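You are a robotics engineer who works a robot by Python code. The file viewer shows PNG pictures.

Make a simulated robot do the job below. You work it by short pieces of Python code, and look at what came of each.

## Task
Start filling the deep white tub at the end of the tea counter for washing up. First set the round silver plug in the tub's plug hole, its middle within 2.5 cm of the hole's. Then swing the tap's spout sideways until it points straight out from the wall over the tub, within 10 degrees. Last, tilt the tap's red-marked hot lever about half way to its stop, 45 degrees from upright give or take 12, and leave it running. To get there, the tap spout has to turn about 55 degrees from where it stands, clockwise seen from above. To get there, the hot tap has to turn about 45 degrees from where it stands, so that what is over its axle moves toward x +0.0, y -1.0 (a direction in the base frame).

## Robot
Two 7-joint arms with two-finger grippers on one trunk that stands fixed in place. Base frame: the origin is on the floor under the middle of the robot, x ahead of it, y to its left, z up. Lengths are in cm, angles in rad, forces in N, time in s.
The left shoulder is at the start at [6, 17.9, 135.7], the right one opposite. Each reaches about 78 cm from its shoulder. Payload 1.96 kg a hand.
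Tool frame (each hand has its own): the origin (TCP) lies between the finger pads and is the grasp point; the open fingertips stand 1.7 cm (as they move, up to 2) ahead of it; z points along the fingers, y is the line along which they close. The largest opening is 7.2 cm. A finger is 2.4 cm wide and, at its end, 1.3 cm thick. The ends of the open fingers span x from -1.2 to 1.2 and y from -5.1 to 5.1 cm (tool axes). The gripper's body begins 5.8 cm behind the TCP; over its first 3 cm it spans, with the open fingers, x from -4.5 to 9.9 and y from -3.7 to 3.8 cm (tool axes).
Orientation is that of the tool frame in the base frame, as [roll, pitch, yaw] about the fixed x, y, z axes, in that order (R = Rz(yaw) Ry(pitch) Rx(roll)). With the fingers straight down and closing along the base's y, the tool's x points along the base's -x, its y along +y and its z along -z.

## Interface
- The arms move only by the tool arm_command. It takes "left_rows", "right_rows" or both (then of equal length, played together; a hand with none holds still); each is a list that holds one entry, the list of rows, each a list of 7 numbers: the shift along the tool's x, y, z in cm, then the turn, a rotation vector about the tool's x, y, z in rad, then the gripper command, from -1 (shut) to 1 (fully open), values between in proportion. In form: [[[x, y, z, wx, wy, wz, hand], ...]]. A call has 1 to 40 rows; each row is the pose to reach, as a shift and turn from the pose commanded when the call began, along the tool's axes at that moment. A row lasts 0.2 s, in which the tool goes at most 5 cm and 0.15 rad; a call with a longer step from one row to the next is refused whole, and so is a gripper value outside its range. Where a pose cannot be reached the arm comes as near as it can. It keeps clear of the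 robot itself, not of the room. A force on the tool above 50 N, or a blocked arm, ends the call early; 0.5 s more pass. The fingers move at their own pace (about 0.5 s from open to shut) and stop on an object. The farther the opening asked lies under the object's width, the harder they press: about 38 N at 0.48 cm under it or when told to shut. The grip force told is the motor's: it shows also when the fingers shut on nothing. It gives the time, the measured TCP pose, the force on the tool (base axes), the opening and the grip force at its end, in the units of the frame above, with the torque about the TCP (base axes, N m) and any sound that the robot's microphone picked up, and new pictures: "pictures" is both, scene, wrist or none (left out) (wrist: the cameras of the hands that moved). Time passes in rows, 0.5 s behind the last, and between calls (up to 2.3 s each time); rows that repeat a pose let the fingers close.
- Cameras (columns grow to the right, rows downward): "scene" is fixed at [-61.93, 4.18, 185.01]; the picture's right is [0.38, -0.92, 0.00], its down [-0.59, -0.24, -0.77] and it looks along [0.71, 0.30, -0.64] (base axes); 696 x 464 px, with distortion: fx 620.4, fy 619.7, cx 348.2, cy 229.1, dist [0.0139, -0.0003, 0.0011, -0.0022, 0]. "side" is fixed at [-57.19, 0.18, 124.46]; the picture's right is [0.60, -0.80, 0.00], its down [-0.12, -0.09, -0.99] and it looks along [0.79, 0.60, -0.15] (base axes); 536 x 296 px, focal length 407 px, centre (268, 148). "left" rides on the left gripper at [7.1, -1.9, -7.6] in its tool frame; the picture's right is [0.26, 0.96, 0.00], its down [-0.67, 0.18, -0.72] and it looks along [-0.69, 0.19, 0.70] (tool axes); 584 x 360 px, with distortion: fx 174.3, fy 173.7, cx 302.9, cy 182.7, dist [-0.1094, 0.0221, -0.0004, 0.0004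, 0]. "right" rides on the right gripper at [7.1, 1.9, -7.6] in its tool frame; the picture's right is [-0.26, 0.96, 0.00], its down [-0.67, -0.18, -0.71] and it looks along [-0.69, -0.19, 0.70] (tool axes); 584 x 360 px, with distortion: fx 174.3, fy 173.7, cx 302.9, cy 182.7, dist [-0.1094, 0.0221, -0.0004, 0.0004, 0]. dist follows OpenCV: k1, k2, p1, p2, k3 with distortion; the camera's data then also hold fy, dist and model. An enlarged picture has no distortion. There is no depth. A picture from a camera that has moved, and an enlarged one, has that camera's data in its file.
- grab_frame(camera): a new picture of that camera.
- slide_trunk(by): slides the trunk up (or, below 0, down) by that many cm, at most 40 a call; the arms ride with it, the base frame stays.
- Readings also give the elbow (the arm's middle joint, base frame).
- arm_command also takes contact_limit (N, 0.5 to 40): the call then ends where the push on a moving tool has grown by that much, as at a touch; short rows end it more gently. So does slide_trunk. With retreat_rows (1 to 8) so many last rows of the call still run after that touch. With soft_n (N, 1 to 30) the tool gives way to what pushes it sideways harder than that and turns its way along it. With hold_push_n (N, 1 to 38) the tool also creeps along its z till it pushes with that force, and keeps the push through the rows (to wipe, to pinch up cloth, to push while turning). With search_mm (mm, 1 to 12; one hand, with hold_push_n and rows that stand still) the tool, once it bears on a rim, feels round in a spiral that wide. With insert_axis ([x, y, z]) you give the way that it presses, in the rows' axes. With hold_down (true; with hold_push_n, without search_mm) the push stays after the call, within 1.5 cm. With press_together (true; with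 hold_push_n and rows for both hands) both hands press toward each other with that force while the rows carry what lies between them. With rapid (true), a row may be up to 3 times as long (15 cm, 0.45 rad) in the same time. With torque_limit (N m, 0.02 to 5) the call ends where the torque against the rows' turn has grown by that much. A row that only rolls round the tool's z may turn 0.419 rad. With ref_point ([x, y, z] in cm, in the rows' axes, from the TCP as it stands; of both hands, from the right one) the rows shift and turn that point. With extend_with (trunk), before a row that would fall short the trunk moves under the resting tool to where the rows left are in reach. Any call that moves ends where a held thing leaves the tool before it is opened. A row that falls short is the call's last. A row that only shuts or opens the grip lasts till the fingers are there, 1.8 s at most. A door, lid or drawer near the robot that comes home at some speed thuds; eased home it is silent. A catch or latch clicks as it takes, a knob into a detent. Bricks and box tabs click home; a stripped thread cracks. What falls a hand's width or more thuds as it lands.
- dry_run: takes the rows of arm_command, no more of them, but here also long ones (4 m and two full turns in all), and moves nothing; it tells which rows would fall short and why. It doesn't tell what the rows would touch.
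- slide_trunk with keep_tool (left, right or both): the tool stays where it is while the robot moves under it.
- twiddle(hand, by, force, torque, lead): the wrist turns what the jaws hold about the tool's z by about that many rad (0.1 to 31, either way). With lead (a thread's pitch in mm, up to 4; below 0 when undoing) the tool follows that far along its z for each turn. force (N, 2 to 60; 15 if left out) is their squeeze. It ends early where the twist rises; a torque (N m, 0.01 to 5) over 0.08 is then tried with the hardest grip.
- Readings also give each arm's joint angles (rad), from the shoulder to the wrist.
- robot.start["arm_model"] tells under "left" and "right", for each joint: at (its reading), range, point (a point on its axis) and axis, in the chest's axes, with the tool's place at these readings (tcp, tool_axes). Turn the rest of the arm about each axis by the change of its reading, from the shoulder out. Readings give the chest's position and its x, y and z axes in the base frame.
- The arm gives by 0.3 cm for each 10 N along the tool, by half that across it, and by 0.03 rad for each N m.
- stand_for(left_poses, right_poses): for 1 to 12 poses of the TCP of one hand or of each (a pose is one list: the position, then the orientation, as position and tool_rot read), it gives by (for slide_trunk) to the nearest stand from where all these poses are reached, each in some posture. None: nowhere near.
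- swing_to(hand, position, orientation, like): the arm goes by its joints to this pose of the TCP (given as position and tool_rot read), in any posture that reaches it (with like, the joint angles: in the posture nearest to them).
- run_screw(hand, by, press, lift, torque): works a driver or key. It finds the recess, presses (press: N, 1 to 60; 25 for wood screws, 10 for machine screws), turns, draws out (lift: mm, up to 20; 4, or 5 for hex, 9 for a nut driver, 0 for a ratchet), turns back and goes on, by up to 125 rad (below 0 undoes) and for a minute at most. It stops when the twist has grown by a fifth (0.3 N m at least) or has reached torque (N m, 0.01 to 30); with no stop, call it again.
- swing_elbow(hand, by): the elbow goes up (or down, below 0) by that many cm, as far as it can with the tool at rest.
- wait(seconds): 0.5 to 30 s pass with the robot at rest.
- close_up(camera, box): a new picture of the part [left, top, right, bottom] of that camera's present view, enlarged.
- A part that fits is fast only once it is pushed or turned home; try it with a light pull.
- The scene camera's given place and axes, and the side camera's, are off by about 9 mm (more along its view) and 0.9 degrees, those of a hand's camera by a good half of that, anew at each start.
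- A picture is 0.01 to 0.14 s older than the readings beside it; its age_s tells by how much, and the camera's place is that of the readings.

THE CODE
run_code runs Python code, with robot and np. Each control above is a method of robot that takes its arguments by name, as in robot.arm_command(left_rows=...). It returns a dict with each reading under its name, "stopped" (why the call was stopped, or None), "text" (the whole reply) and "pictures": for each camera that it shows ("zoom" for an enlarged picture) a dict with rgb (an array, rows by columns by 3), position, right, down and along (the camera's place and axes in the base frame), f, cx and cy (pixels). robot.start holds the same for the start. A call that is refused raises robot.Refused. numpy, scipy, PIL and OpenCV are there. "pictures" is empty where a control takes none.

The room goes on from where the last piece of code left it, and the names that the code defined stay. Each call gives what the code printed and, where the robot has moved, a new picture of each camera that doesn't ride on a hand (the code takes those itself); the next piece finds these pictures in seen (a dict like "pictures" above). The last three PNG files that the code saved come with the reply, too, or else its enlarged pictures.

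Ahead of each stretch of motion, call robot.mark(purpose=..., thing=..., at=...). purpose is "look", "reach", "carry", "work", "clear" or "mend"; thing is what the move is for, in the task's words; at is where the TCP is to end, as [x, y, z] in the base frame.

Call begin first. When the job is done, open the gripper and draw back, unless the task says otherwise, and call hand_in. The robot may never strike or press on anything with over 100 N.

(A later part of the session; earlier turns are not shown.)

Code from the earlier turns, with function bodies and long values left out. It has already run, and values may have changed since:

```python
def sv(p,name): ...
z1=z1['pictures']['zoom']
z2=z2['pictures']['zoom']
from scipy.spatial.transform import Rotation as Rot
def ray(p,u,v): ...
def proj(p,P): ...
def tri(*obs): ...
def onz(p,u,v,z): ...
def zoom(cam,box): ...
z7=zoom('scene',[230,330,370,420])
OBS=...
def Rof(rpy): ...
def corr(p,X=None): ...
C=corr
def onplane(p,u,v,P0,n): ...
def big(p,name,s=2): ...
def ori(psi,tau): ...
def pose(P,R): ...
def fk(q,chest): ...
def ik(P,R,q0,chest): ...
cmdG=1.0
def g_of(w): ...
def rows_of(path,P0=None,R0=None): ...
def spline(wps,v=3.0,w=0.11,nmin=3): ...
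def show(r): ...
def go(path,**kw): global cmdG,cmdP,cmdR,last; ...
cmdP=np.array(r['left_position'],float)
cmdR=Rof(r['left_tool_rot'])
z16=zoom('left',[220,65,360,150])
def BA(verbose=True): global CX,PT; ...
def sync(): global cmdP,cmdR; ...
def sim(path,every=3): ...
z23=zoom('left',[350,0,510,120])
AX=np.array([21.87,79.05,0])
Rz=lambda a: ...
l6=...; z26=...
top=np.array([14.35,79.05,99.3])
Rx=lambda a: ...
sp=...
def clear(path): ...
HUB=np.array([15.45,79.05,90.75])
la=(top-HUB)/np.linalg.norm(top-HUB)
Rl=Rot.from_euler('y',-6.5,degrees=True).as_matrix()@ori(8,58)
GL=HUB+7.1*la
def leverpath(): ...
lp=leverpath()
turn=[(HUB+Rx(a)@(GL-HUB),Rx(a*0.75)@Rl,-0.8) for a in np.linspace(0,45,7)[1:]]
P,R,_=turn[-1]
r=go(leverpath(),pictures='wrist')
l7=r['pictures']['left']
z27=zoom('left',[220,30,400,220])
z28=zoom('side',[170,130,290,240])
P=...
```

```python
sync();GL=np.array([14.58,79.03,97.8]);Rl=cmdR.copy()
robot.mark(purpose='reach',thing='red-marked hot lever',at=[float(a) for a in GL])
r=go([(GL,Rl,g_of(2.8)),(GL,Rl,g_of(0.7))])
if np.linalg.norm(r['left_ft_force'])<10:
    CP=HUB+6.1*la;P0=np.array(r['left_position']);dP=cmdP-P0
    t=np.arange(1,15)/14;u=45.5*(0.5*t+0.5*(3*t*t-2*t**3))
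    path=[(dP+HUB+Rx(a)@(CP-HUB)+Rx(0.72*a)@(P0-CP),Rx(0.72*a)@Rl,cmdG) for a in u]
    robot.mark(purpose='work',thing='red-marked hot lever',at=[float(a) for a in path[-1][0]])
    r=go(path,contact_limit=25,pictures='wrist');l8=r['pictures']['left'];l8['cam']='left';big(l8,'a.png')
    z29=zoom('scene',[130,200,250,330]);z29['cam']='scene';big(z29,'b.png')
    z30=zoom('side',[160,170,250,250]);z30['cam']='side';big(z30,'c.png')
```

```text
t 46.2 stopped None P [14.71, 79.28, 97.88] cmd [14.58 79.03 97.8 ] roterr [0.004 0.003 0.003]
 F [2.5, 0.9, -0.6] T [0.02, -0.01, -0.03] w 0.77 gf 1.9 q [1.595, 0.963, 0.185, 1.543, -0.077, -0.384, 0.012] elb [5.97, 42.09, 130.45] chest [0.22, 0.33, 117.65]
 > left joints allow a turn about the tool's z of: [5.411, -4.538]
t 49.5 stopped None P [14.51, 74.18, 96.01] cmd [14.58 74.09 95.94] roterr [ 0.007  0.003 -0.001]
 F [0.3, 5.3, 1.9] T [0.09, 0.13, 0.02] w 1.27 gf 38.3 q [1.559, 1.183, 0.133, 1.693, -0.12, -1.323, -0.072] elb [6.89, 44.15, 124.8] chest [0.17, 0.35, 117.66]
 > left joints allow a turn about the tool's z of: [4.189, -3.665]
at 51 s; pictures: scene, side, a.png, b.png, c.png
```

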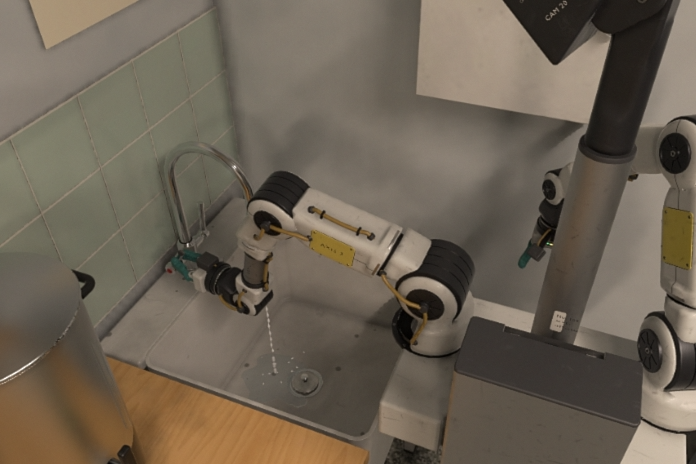

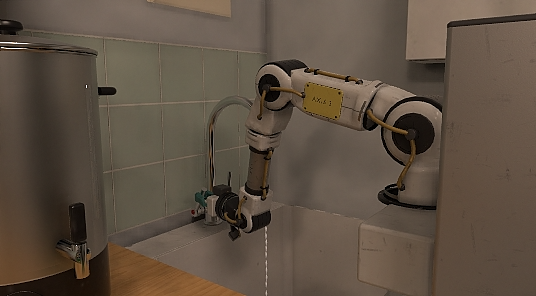

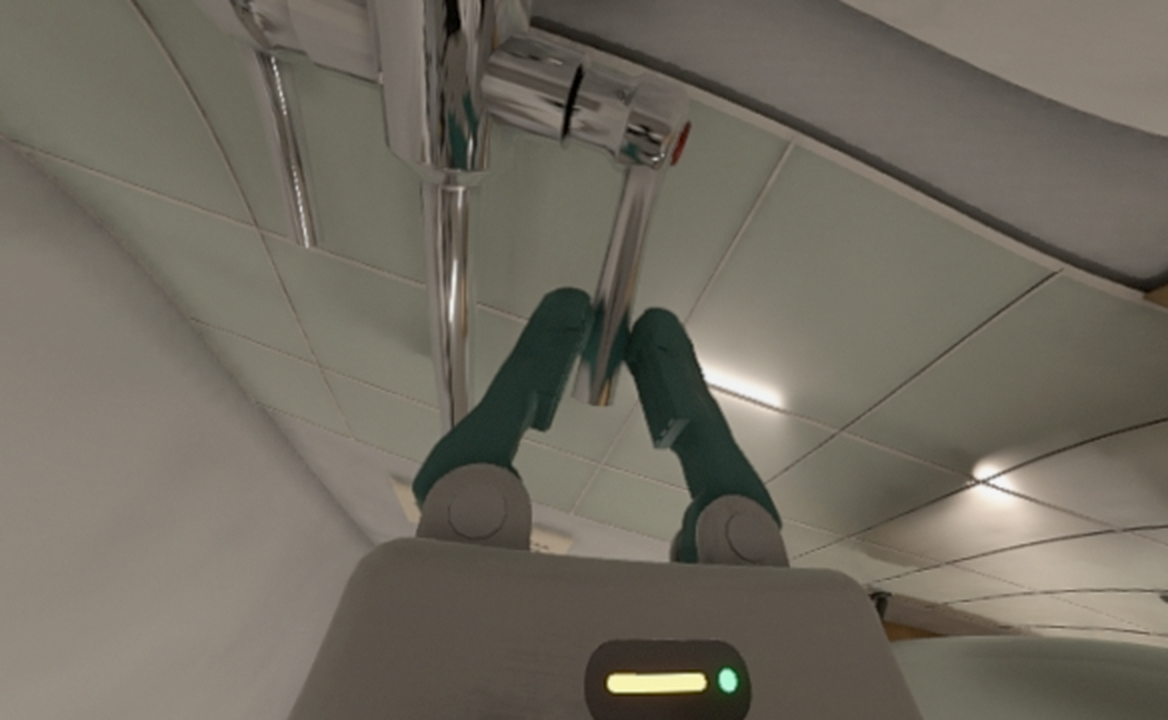

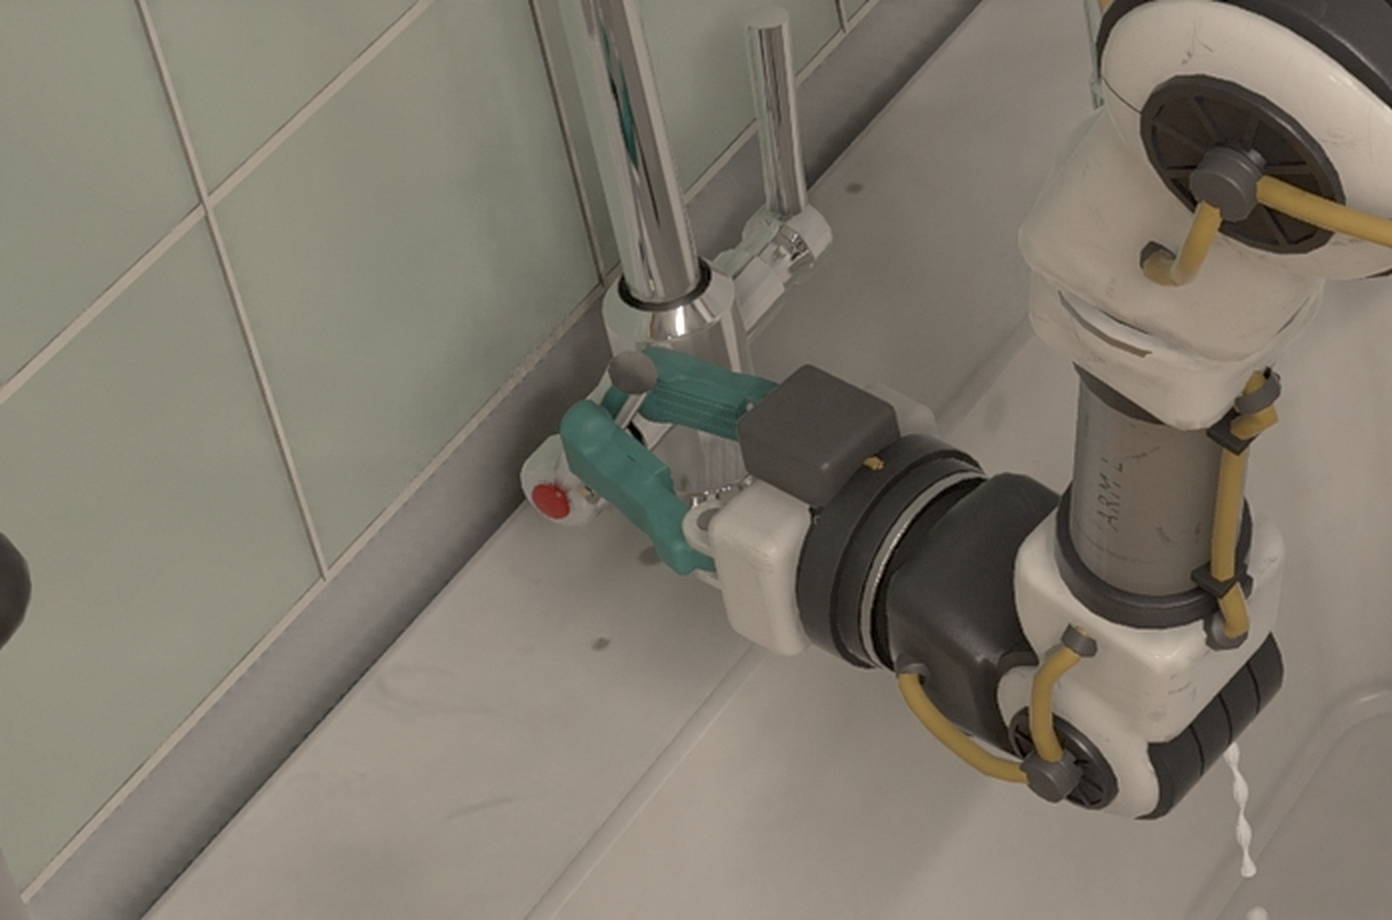

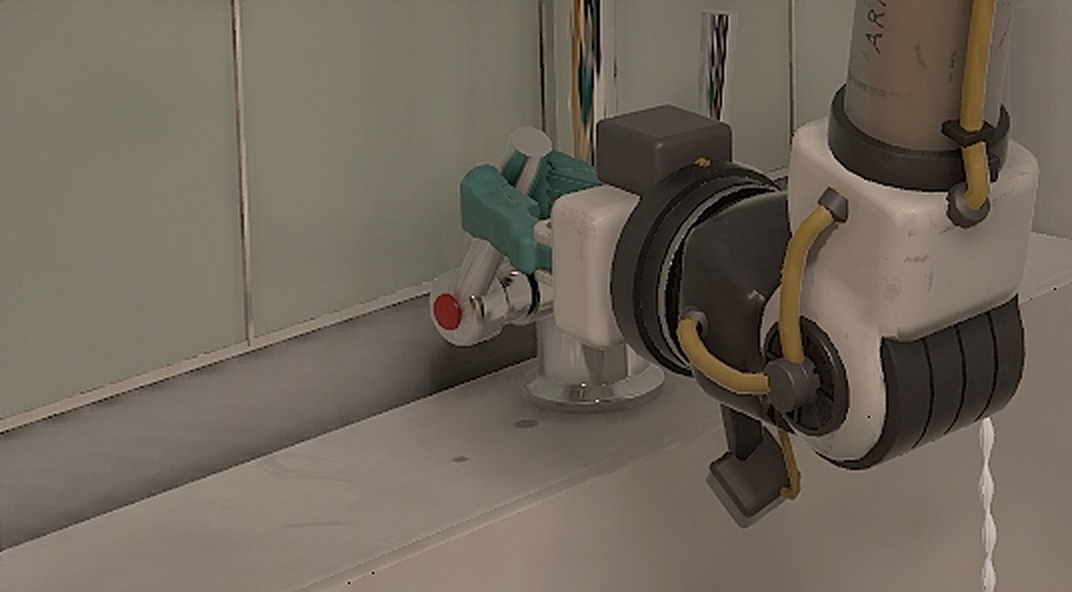

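```python
def ang(P): d=np.array(P)-HUB;return round(float(np.degrees(np.arctan2(-d[1],d[2]))),1),round(float(np.hypot(d[1],d[2])),2)
for p,u,v in [(z29,316.5,186),(z30,265.5,70.5)]:
    P=onplane(C(p),u,v,top,[1,0,0]);print(P.round(2),ang(P))
P,e=tri((C(z29),316.5,186),(C(z30),265.5,70.5),(C(l8),297,199));print(P,e,ang(P))
```

```text
[14.35 74.32 97.96] (33.3, 8.62)
[14.35 74.3  97.92] (33.5, 8.6)
[14.43 74.39 97.88] [0.01, 0.01, 0.0] (33.2, 8.52)
at 51 s; pictures: none, as the robot has not moved
```

```python
for uv in [(0,62),(500,2),(0,21),(150,1)]: print(onz(C(z16),*uv,85.9).round(2))
print('floor edge',onz(C(z7),60,190,54.9).round(1))
P=HUB+Rx(12.3)@(cmdP-HUB);R=Rx(12.3)@cmdR
for y in (-3.7,0): print('camera box corner',(P+R@[9.9,y,-5.8]).round(2))
print('wrist',(P+R@[0,0,-18.8]).round(1))
print(robot.dry_run(left_rows=[rows_of([(P,R,cmdG)])])['text'])
```

```text
[16.18 73.23 85.9 ]
[ 6.01 73.24 85.9 ]
[15.56 72.44 85.9 ]
[12.33 72.45 85.9 ]
floor edge [20.3 69.  54.9]
camera box corner [17.47 69.19 83.74]
camera box corner [13.83 69.85 83.79]
wrist [11.3 55.1 90.4]
every row is in reach
at 51 s; pictures: scene, side
```

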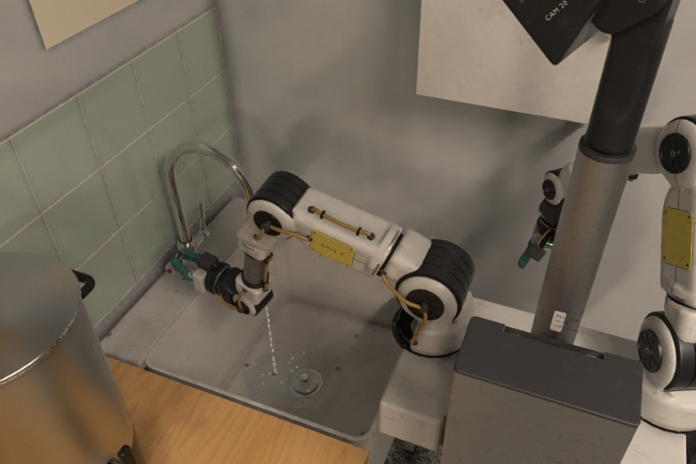

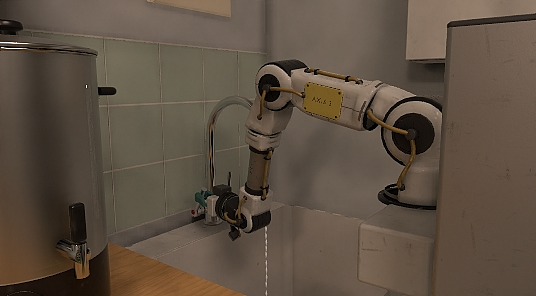

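```python
P0=cmdP.copy();R0=cmdR.copy()
path=[(HUB+Rx(a)@(P0-HUB),Rx(a)@R0,cmdG) for a in (2,4.8,7.7,10.4,12.3)]
robot.mark(purpose='work',thing='red-marked hot lever',at=[float(a) for a in path[-1][0]])
r=go(path,contact_limit=20,pictures='wrist');l9=r['pictures']['left'];l9['cam']='left';big(l9,'a.png')
z29=zoom('scene',[130,200,250,330]);z29['cam']='scene';big(z29,'b.png')
z30=zoom('side',[160,170,250,250]);z30['cam']='side';big(z30,'c.png')
for a in (33,40,45,50): print(a,2*proj(C(z29),HUB+Rx(a)@(top-HUB)),2*proj(C(z30),HUB+Rx(a)@(top-HUB)))
```

```text
t 52.0 stopped None P [14.49, 73.27, 94.86] cmd [14.58 73.1  94.77] roterr [0.004 0.003 0.002]
 F [-0.1, 4.9, 1.4] T [0.05, -0.11, -0.01] w 1.27 gf 37.7 q [1.55, 1.358, 0.127, 1.562, -0.159, -1.574, -0.11] elb [7.0, 44.76, 120.19] chest [0.1, 0.28, 117.64]
 > left joints allow a turn about the tool's z of: [3.84, -3.665]
33 [630.97910271 372.02634748] [529.23846709 140.67838472]
40 [658.53308818 394.42634893] [546.90853262 161.78826649]
45 [677.1304754  411.47702747] [558.63323444 178.43892425]
50 [694.64600317 429.23454358] [569.48948678 196.24944315]
at 53 s; pictures: scene, side, a.png, b.png, c.png
```

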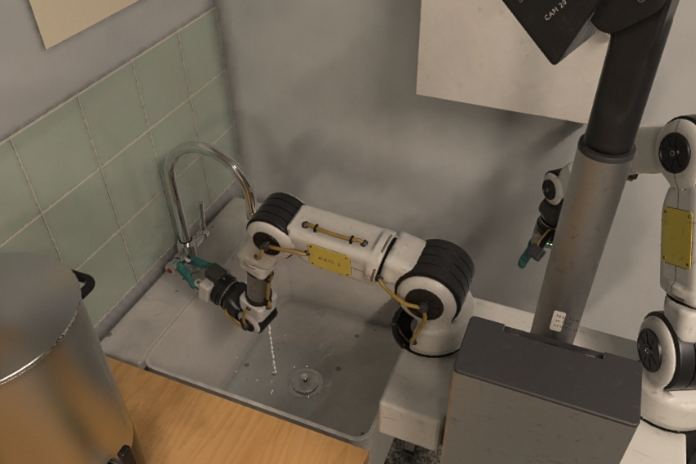

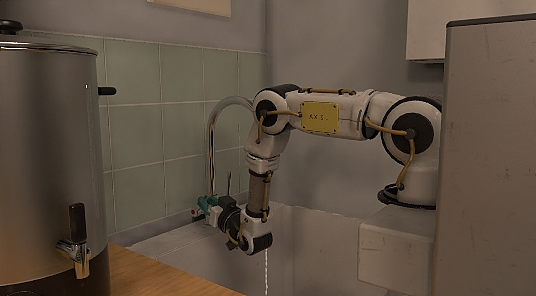

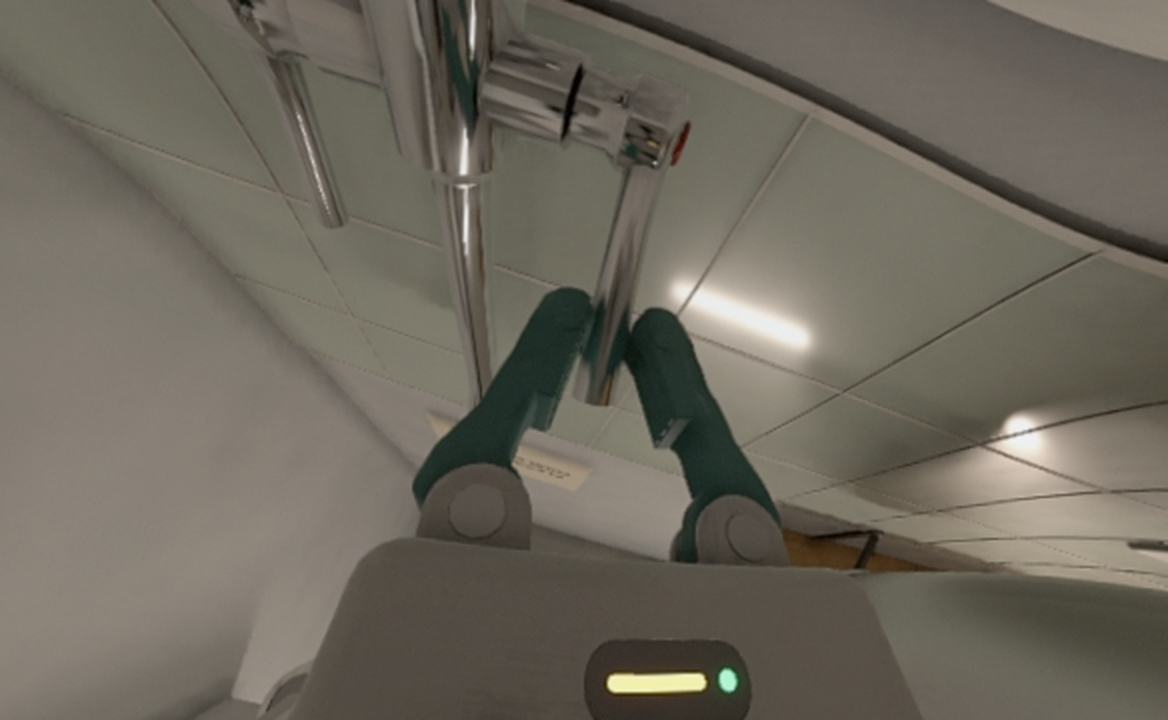

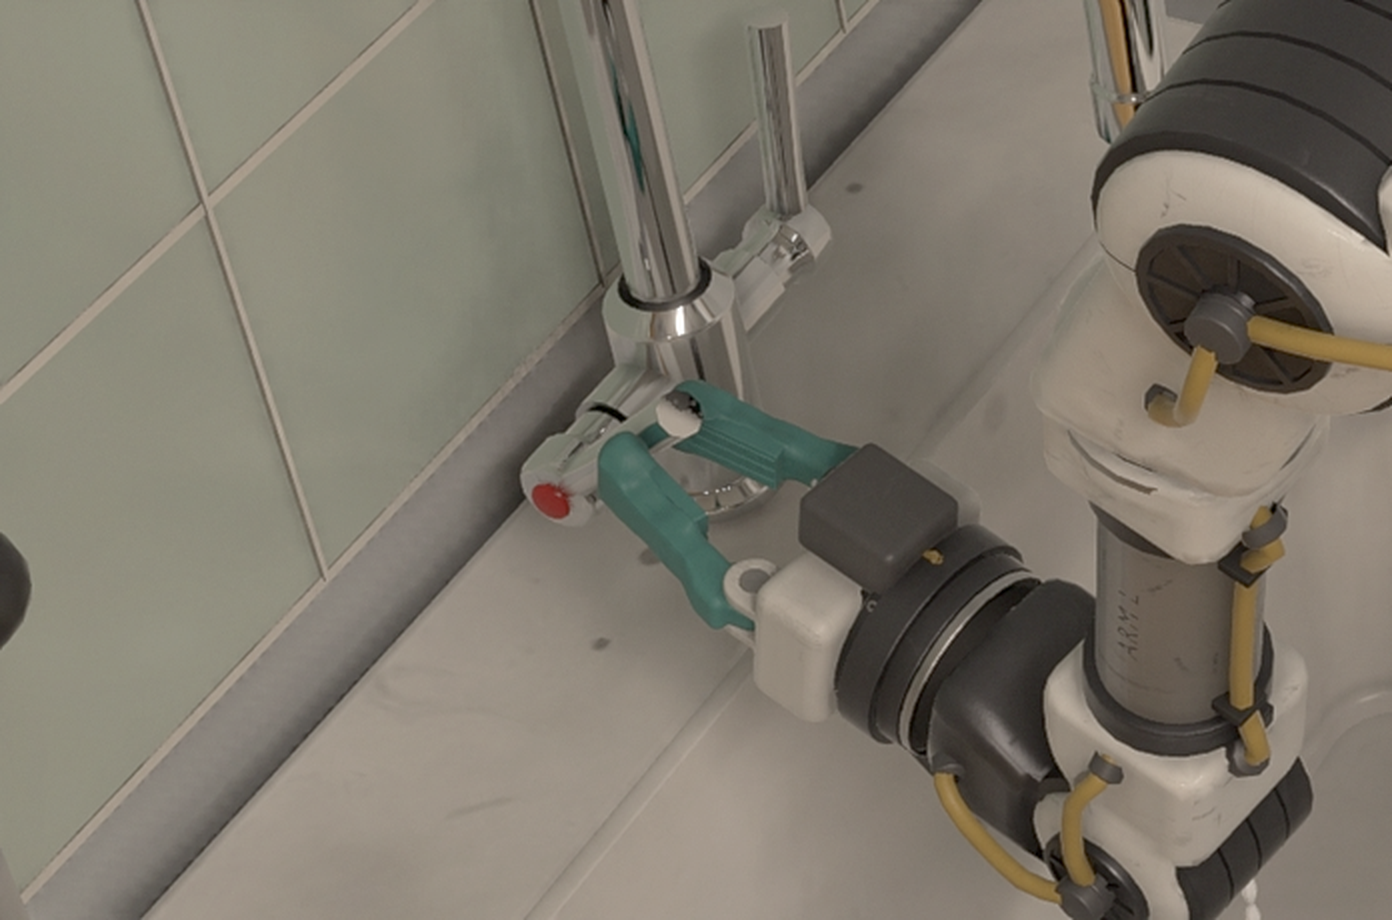

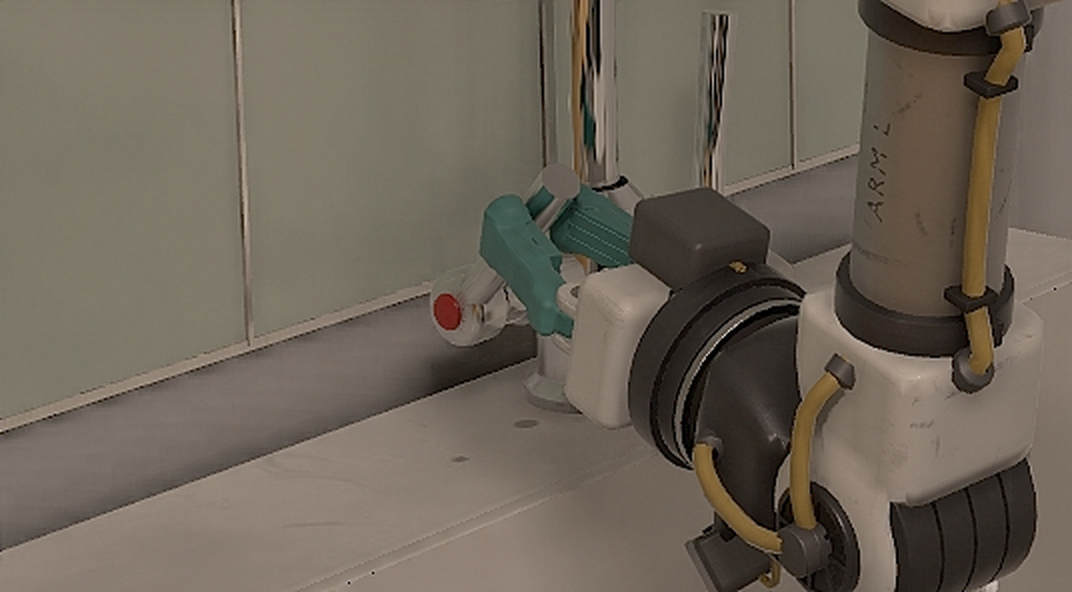

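```python
E=np.array([9.5,58,108.])
robot.mark(purpose='clear',thing='red-marked hot lever',at=[float(a) for a in E])
path=spline([(cmdP+[-1,-5.5,0.3],cmdR,g_of(4.8)),(E,ori(8,68),1.0)],v=2.0)
clear(path);t=robot.dry_run(left_rows=[rows_of(path)])['text'];print(t)
if 'every row' in t:
    r=go([(cmdP,cmdR,g_of(4.8))])
    r=go(path,pictures='wrist');l10=r['pictures']['left'];l10['cam']='left'
z31=zoom('scene',[140,130,290,300]);z31['cam']='scene';big(z31,'a.png')
z32=zoom('side',[170,140,290,240]);z32['cam']='side';big(z32,'b.png')
z33=zoom('scene',[245,345,355,415]);z33['cam']='scene';big(z33,'c.png',1)
for a in (40,45,50): print('lever',a,2*proj(C(z31),HUB+Rx(a)@(top-HUB)),2*proj(C(z32),HUB+Rx(a)@(top-HUB)))
for a in (-10,0,10): print('spout',a,2*proj(C(z31),AX+Rz(a)@[0,-18.9,106.15]),2*proj(C(z32),AX+Rz(a)@[0,-18.9,106.15]))
```

```text
6.5 7.4 8.6 9.9 10.8 10.5 9.5 8.4 7.3 6.4 5.8 5.6 5.8 6.1 
left hand would fall short: row 13, 14 (row 13: joint 4 at its end (1 is at the shoulder); short by 0.8 cm and 0.017 rad; the last pose is in reach with the trunk moved by 5.0 cm; with extend_with the robot looks for a place from which the rows are in reach)
lever 40 [533.15255581 680.11987685] [396.7668261  307.07061319]
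lever 45 [547.36188113 693.14744011] [406.14658756 320.3911394 ]
lever 50 [560.74461223 706.71506228] [414.83158942 334.63955452]
spout -10 [854.10082591 519.43065281] [694.37428301 124.28187731]
spout 0 [904.01704546 469.83806722] [748.42223335 113.19412299]
spout 10 [939.018909   418.61812721] [789.09352367 101.23435894]
at 53 s; pictures: scene, side, a.png, b.png, c.png
```

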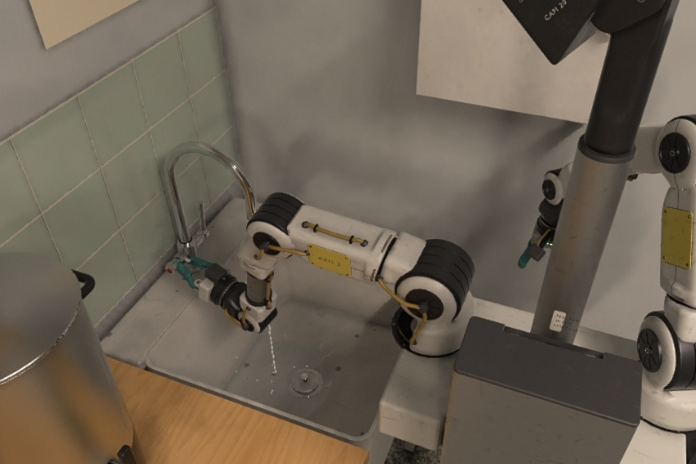

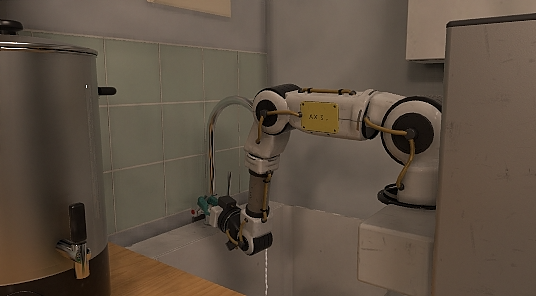

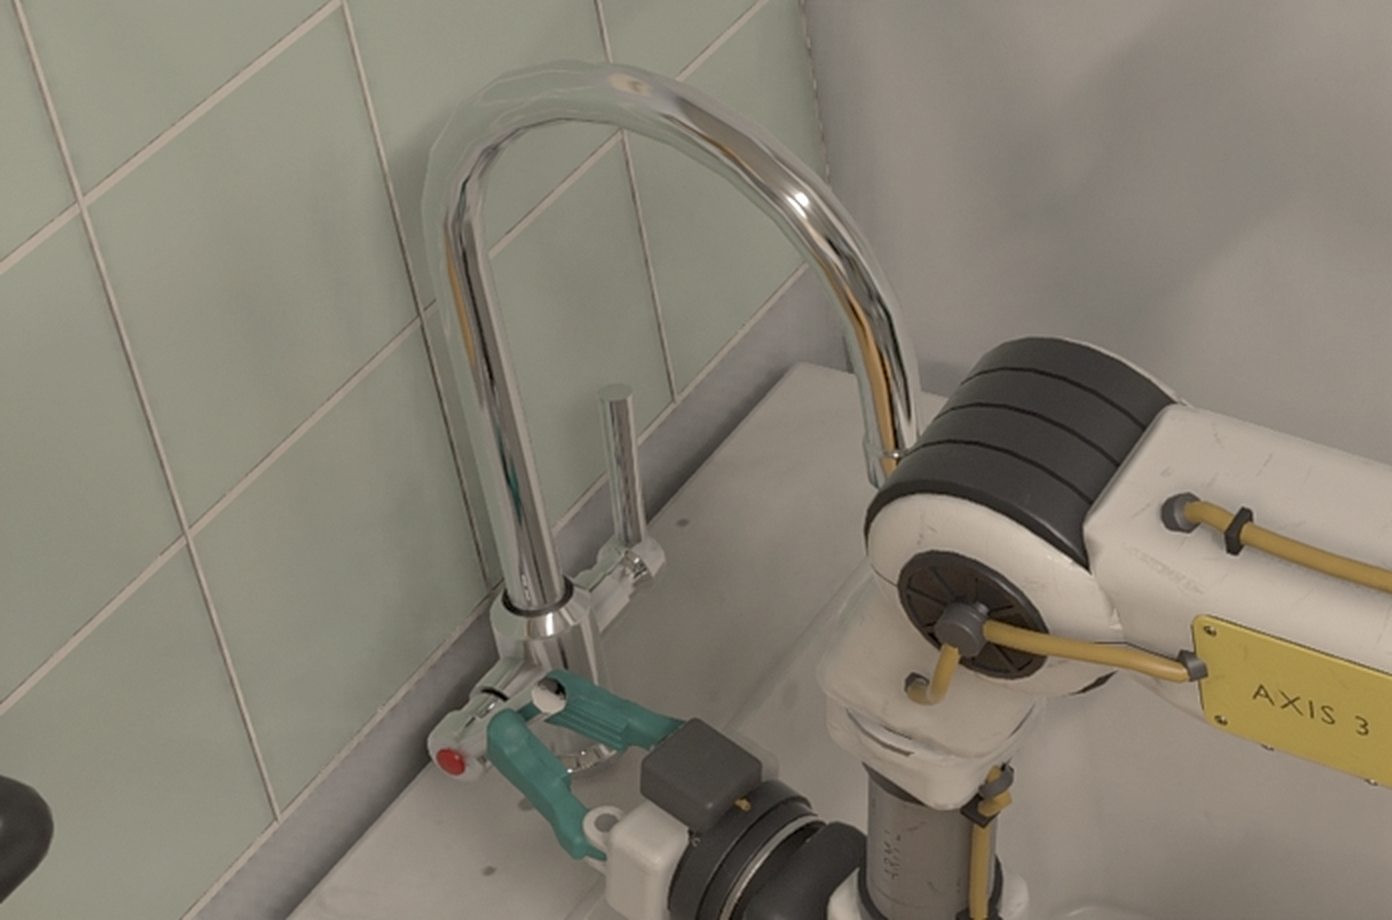

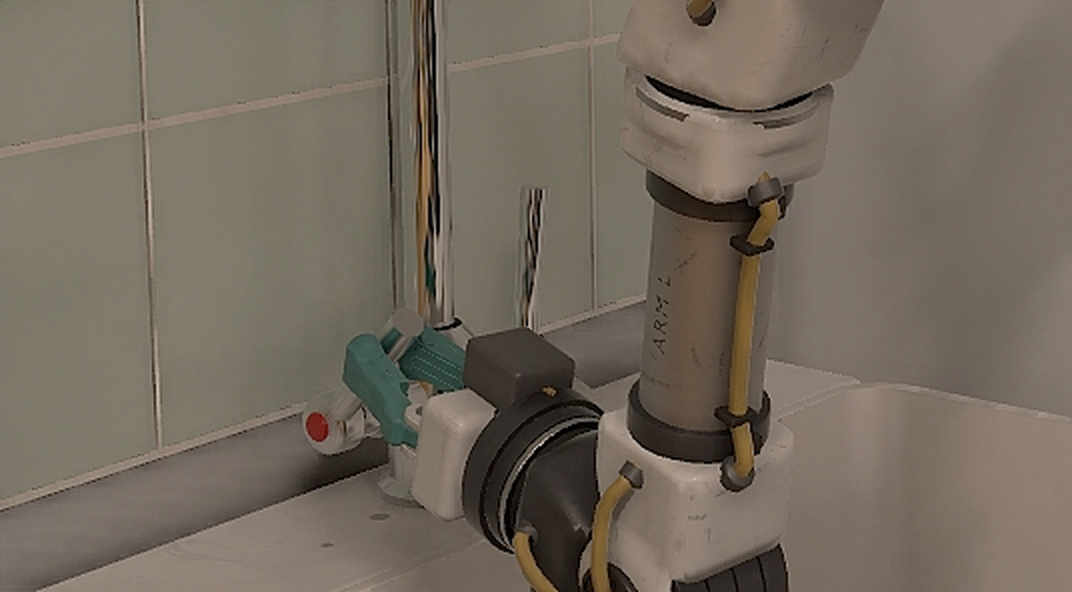

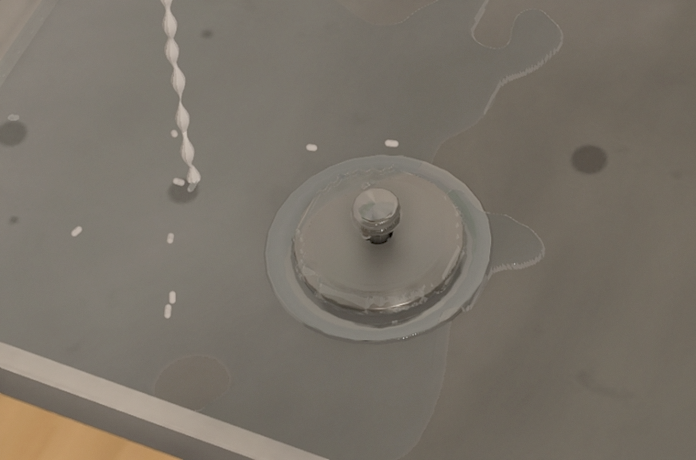

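```python
E=np.array([8.5,59,105.])
robot.mark(purpose='clear',thing='red-marked hot lever',at=[float(a) for a in E])
cmdG_old=cmdG;cmdG=g_of(4.8)
path=spline([(cmdP+[-1,-5.5,0.3],cmdR,g_of(4.8)),(E,ori(8,60),1.0)],v=2.0)
clear(path);t=robot.dry_run(left_rows=[rows_of(path)])['text'];print(t)
if 'every row' in t:
    r=go([(cmdP,cmdR,g_of(4.8))])
    r=go(path,pictures='wrist');l10=r['pictures']['left'];l10['cam']='left'
z31=zoom('scene',[140,130,290,300]);z31['cam']='scene';big(z31,'a.png')
z32=zoom('side',[170,140,290,240]);z32['cam']='side';big(z32,'b.png')
z33=zoom('scene',[245,345,355,415]);z33['cam']='scene';big(z33,'c.png',1)
```

```text
5.6 6.8 8.3 9.7 10.8 10.4 9.6 8.7 7.9 7.4 7.1 7.0 7.1 
every row is in reach
t 54.4 stopped None P [14.67, 73.27, 94.88] cmd [14.58 73.1  94.77] roterr [ 0.005  0.004 -0.   ]
 F [0.3, -0.7, 0.4] T [0.01, -0.03, 0.02] w 4.8 gf 0.0 q [1.55, 1.356, 0.127, 1.562, -0.159, -1.571, -0.11] elb [7.0, 44.76, 120.19] chest [0.0, 0.21, 117.72]
 > left joints allow a turn about the tool's z of: [3.84, -3.665]
t 57.4 stopped None P [8.33, 58.85, 105.13] cmd [  8.5  59.  105. ] roterr [0.004 0.001 0.006]
 F [0.0, 0.1, 0.0] T [0.05, -0.01, -0.03] w 7.01 gf 0.1 q [1.67, 0.279, 0.105, 2.513, -0.159, -0.703, 0.028] elb [5.2, 28.57, 142.76] chest [0.07, 0.15, 117.63]
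 > left joints allow a turn about the tool's z of: [5.061, -3.142]
at 57 s; pictures: scene, side, a.png, b.png, c.png
```

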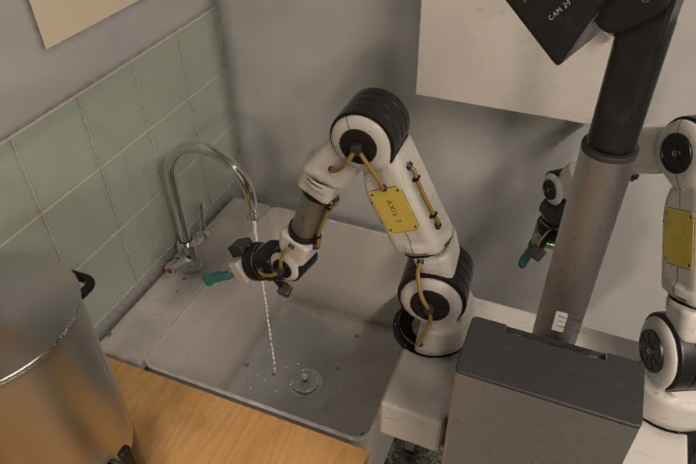

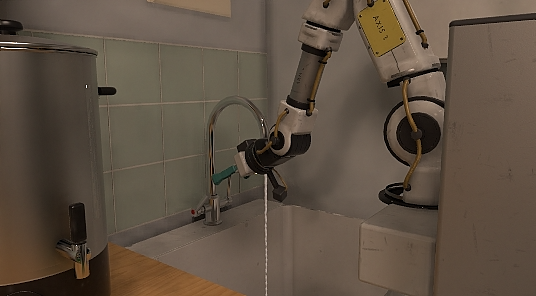

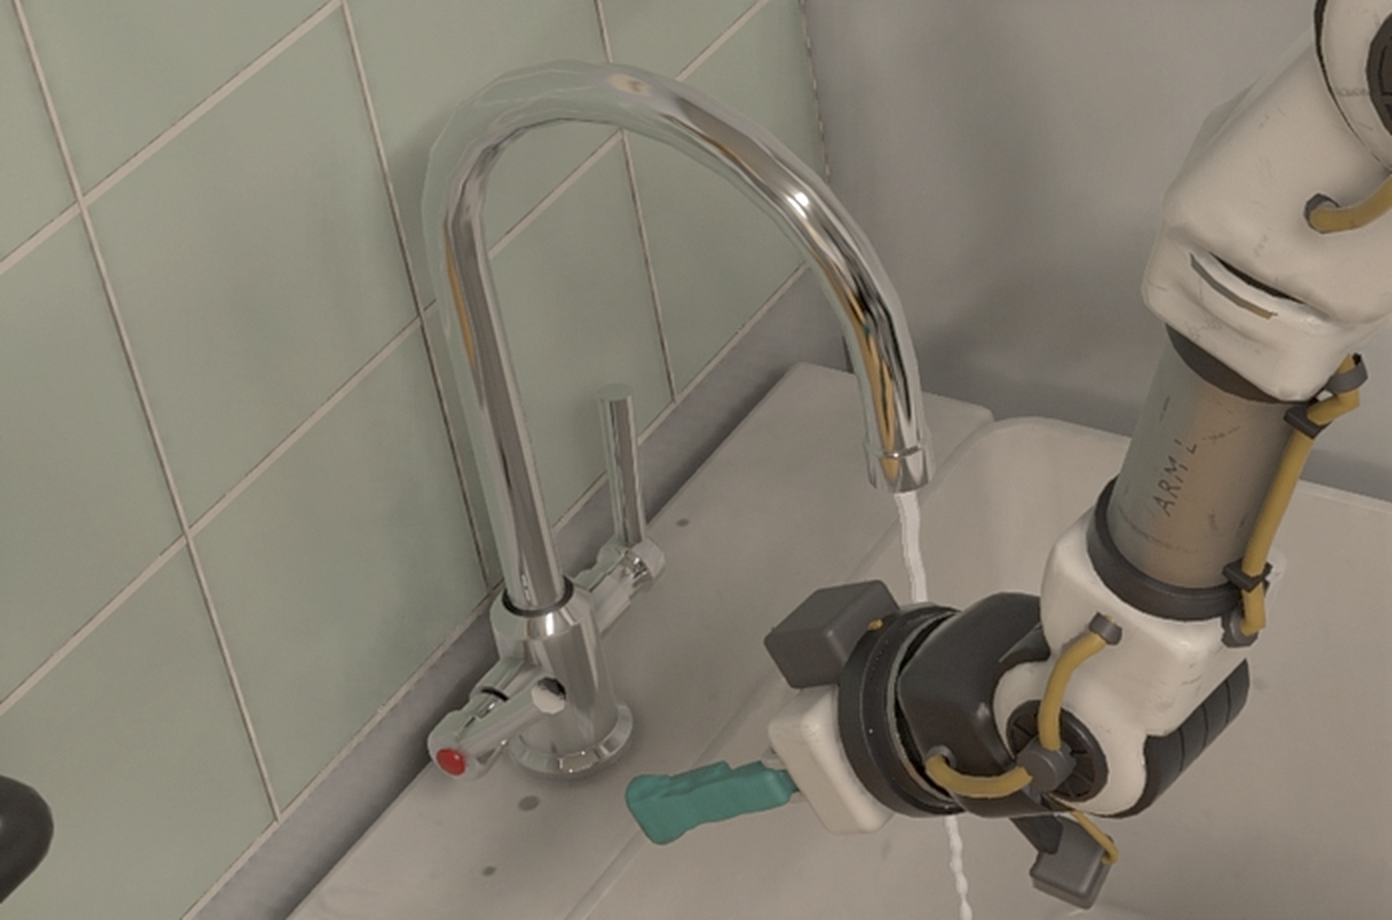

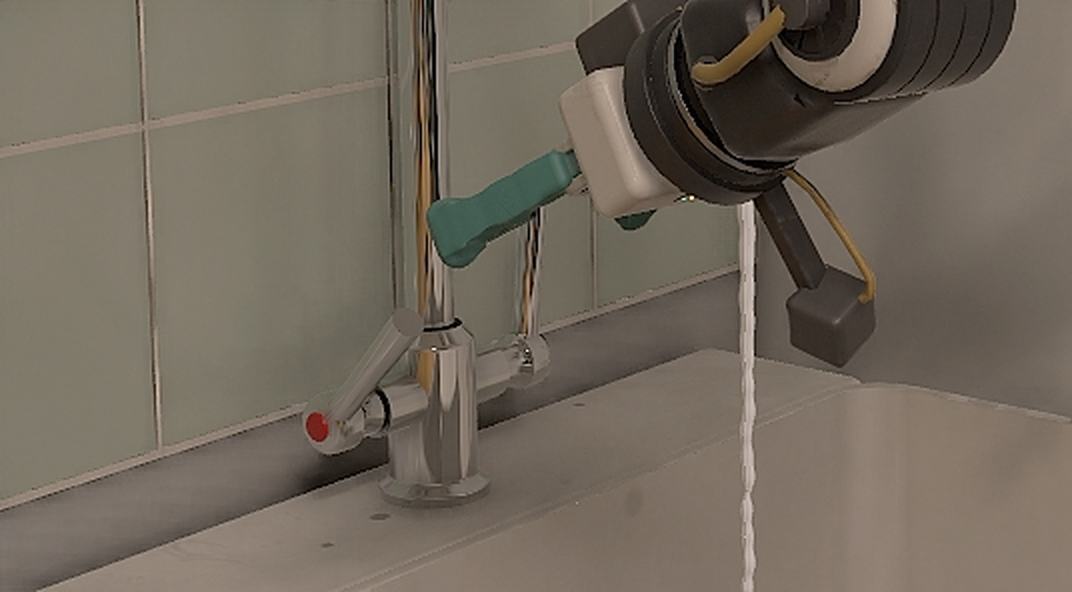

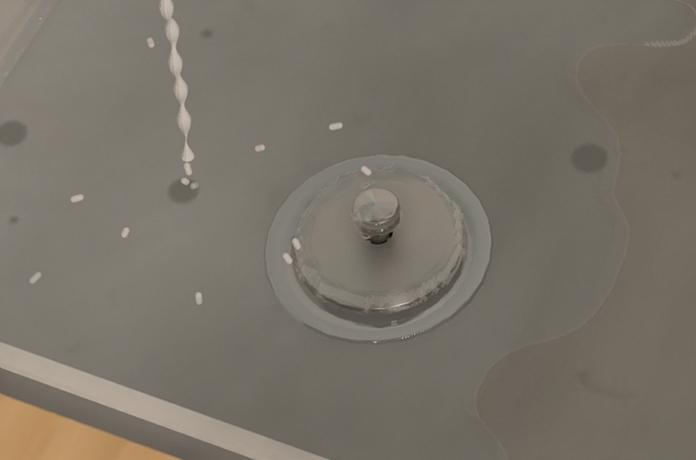

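Request:
hand_in()

```text
Handed in.
```

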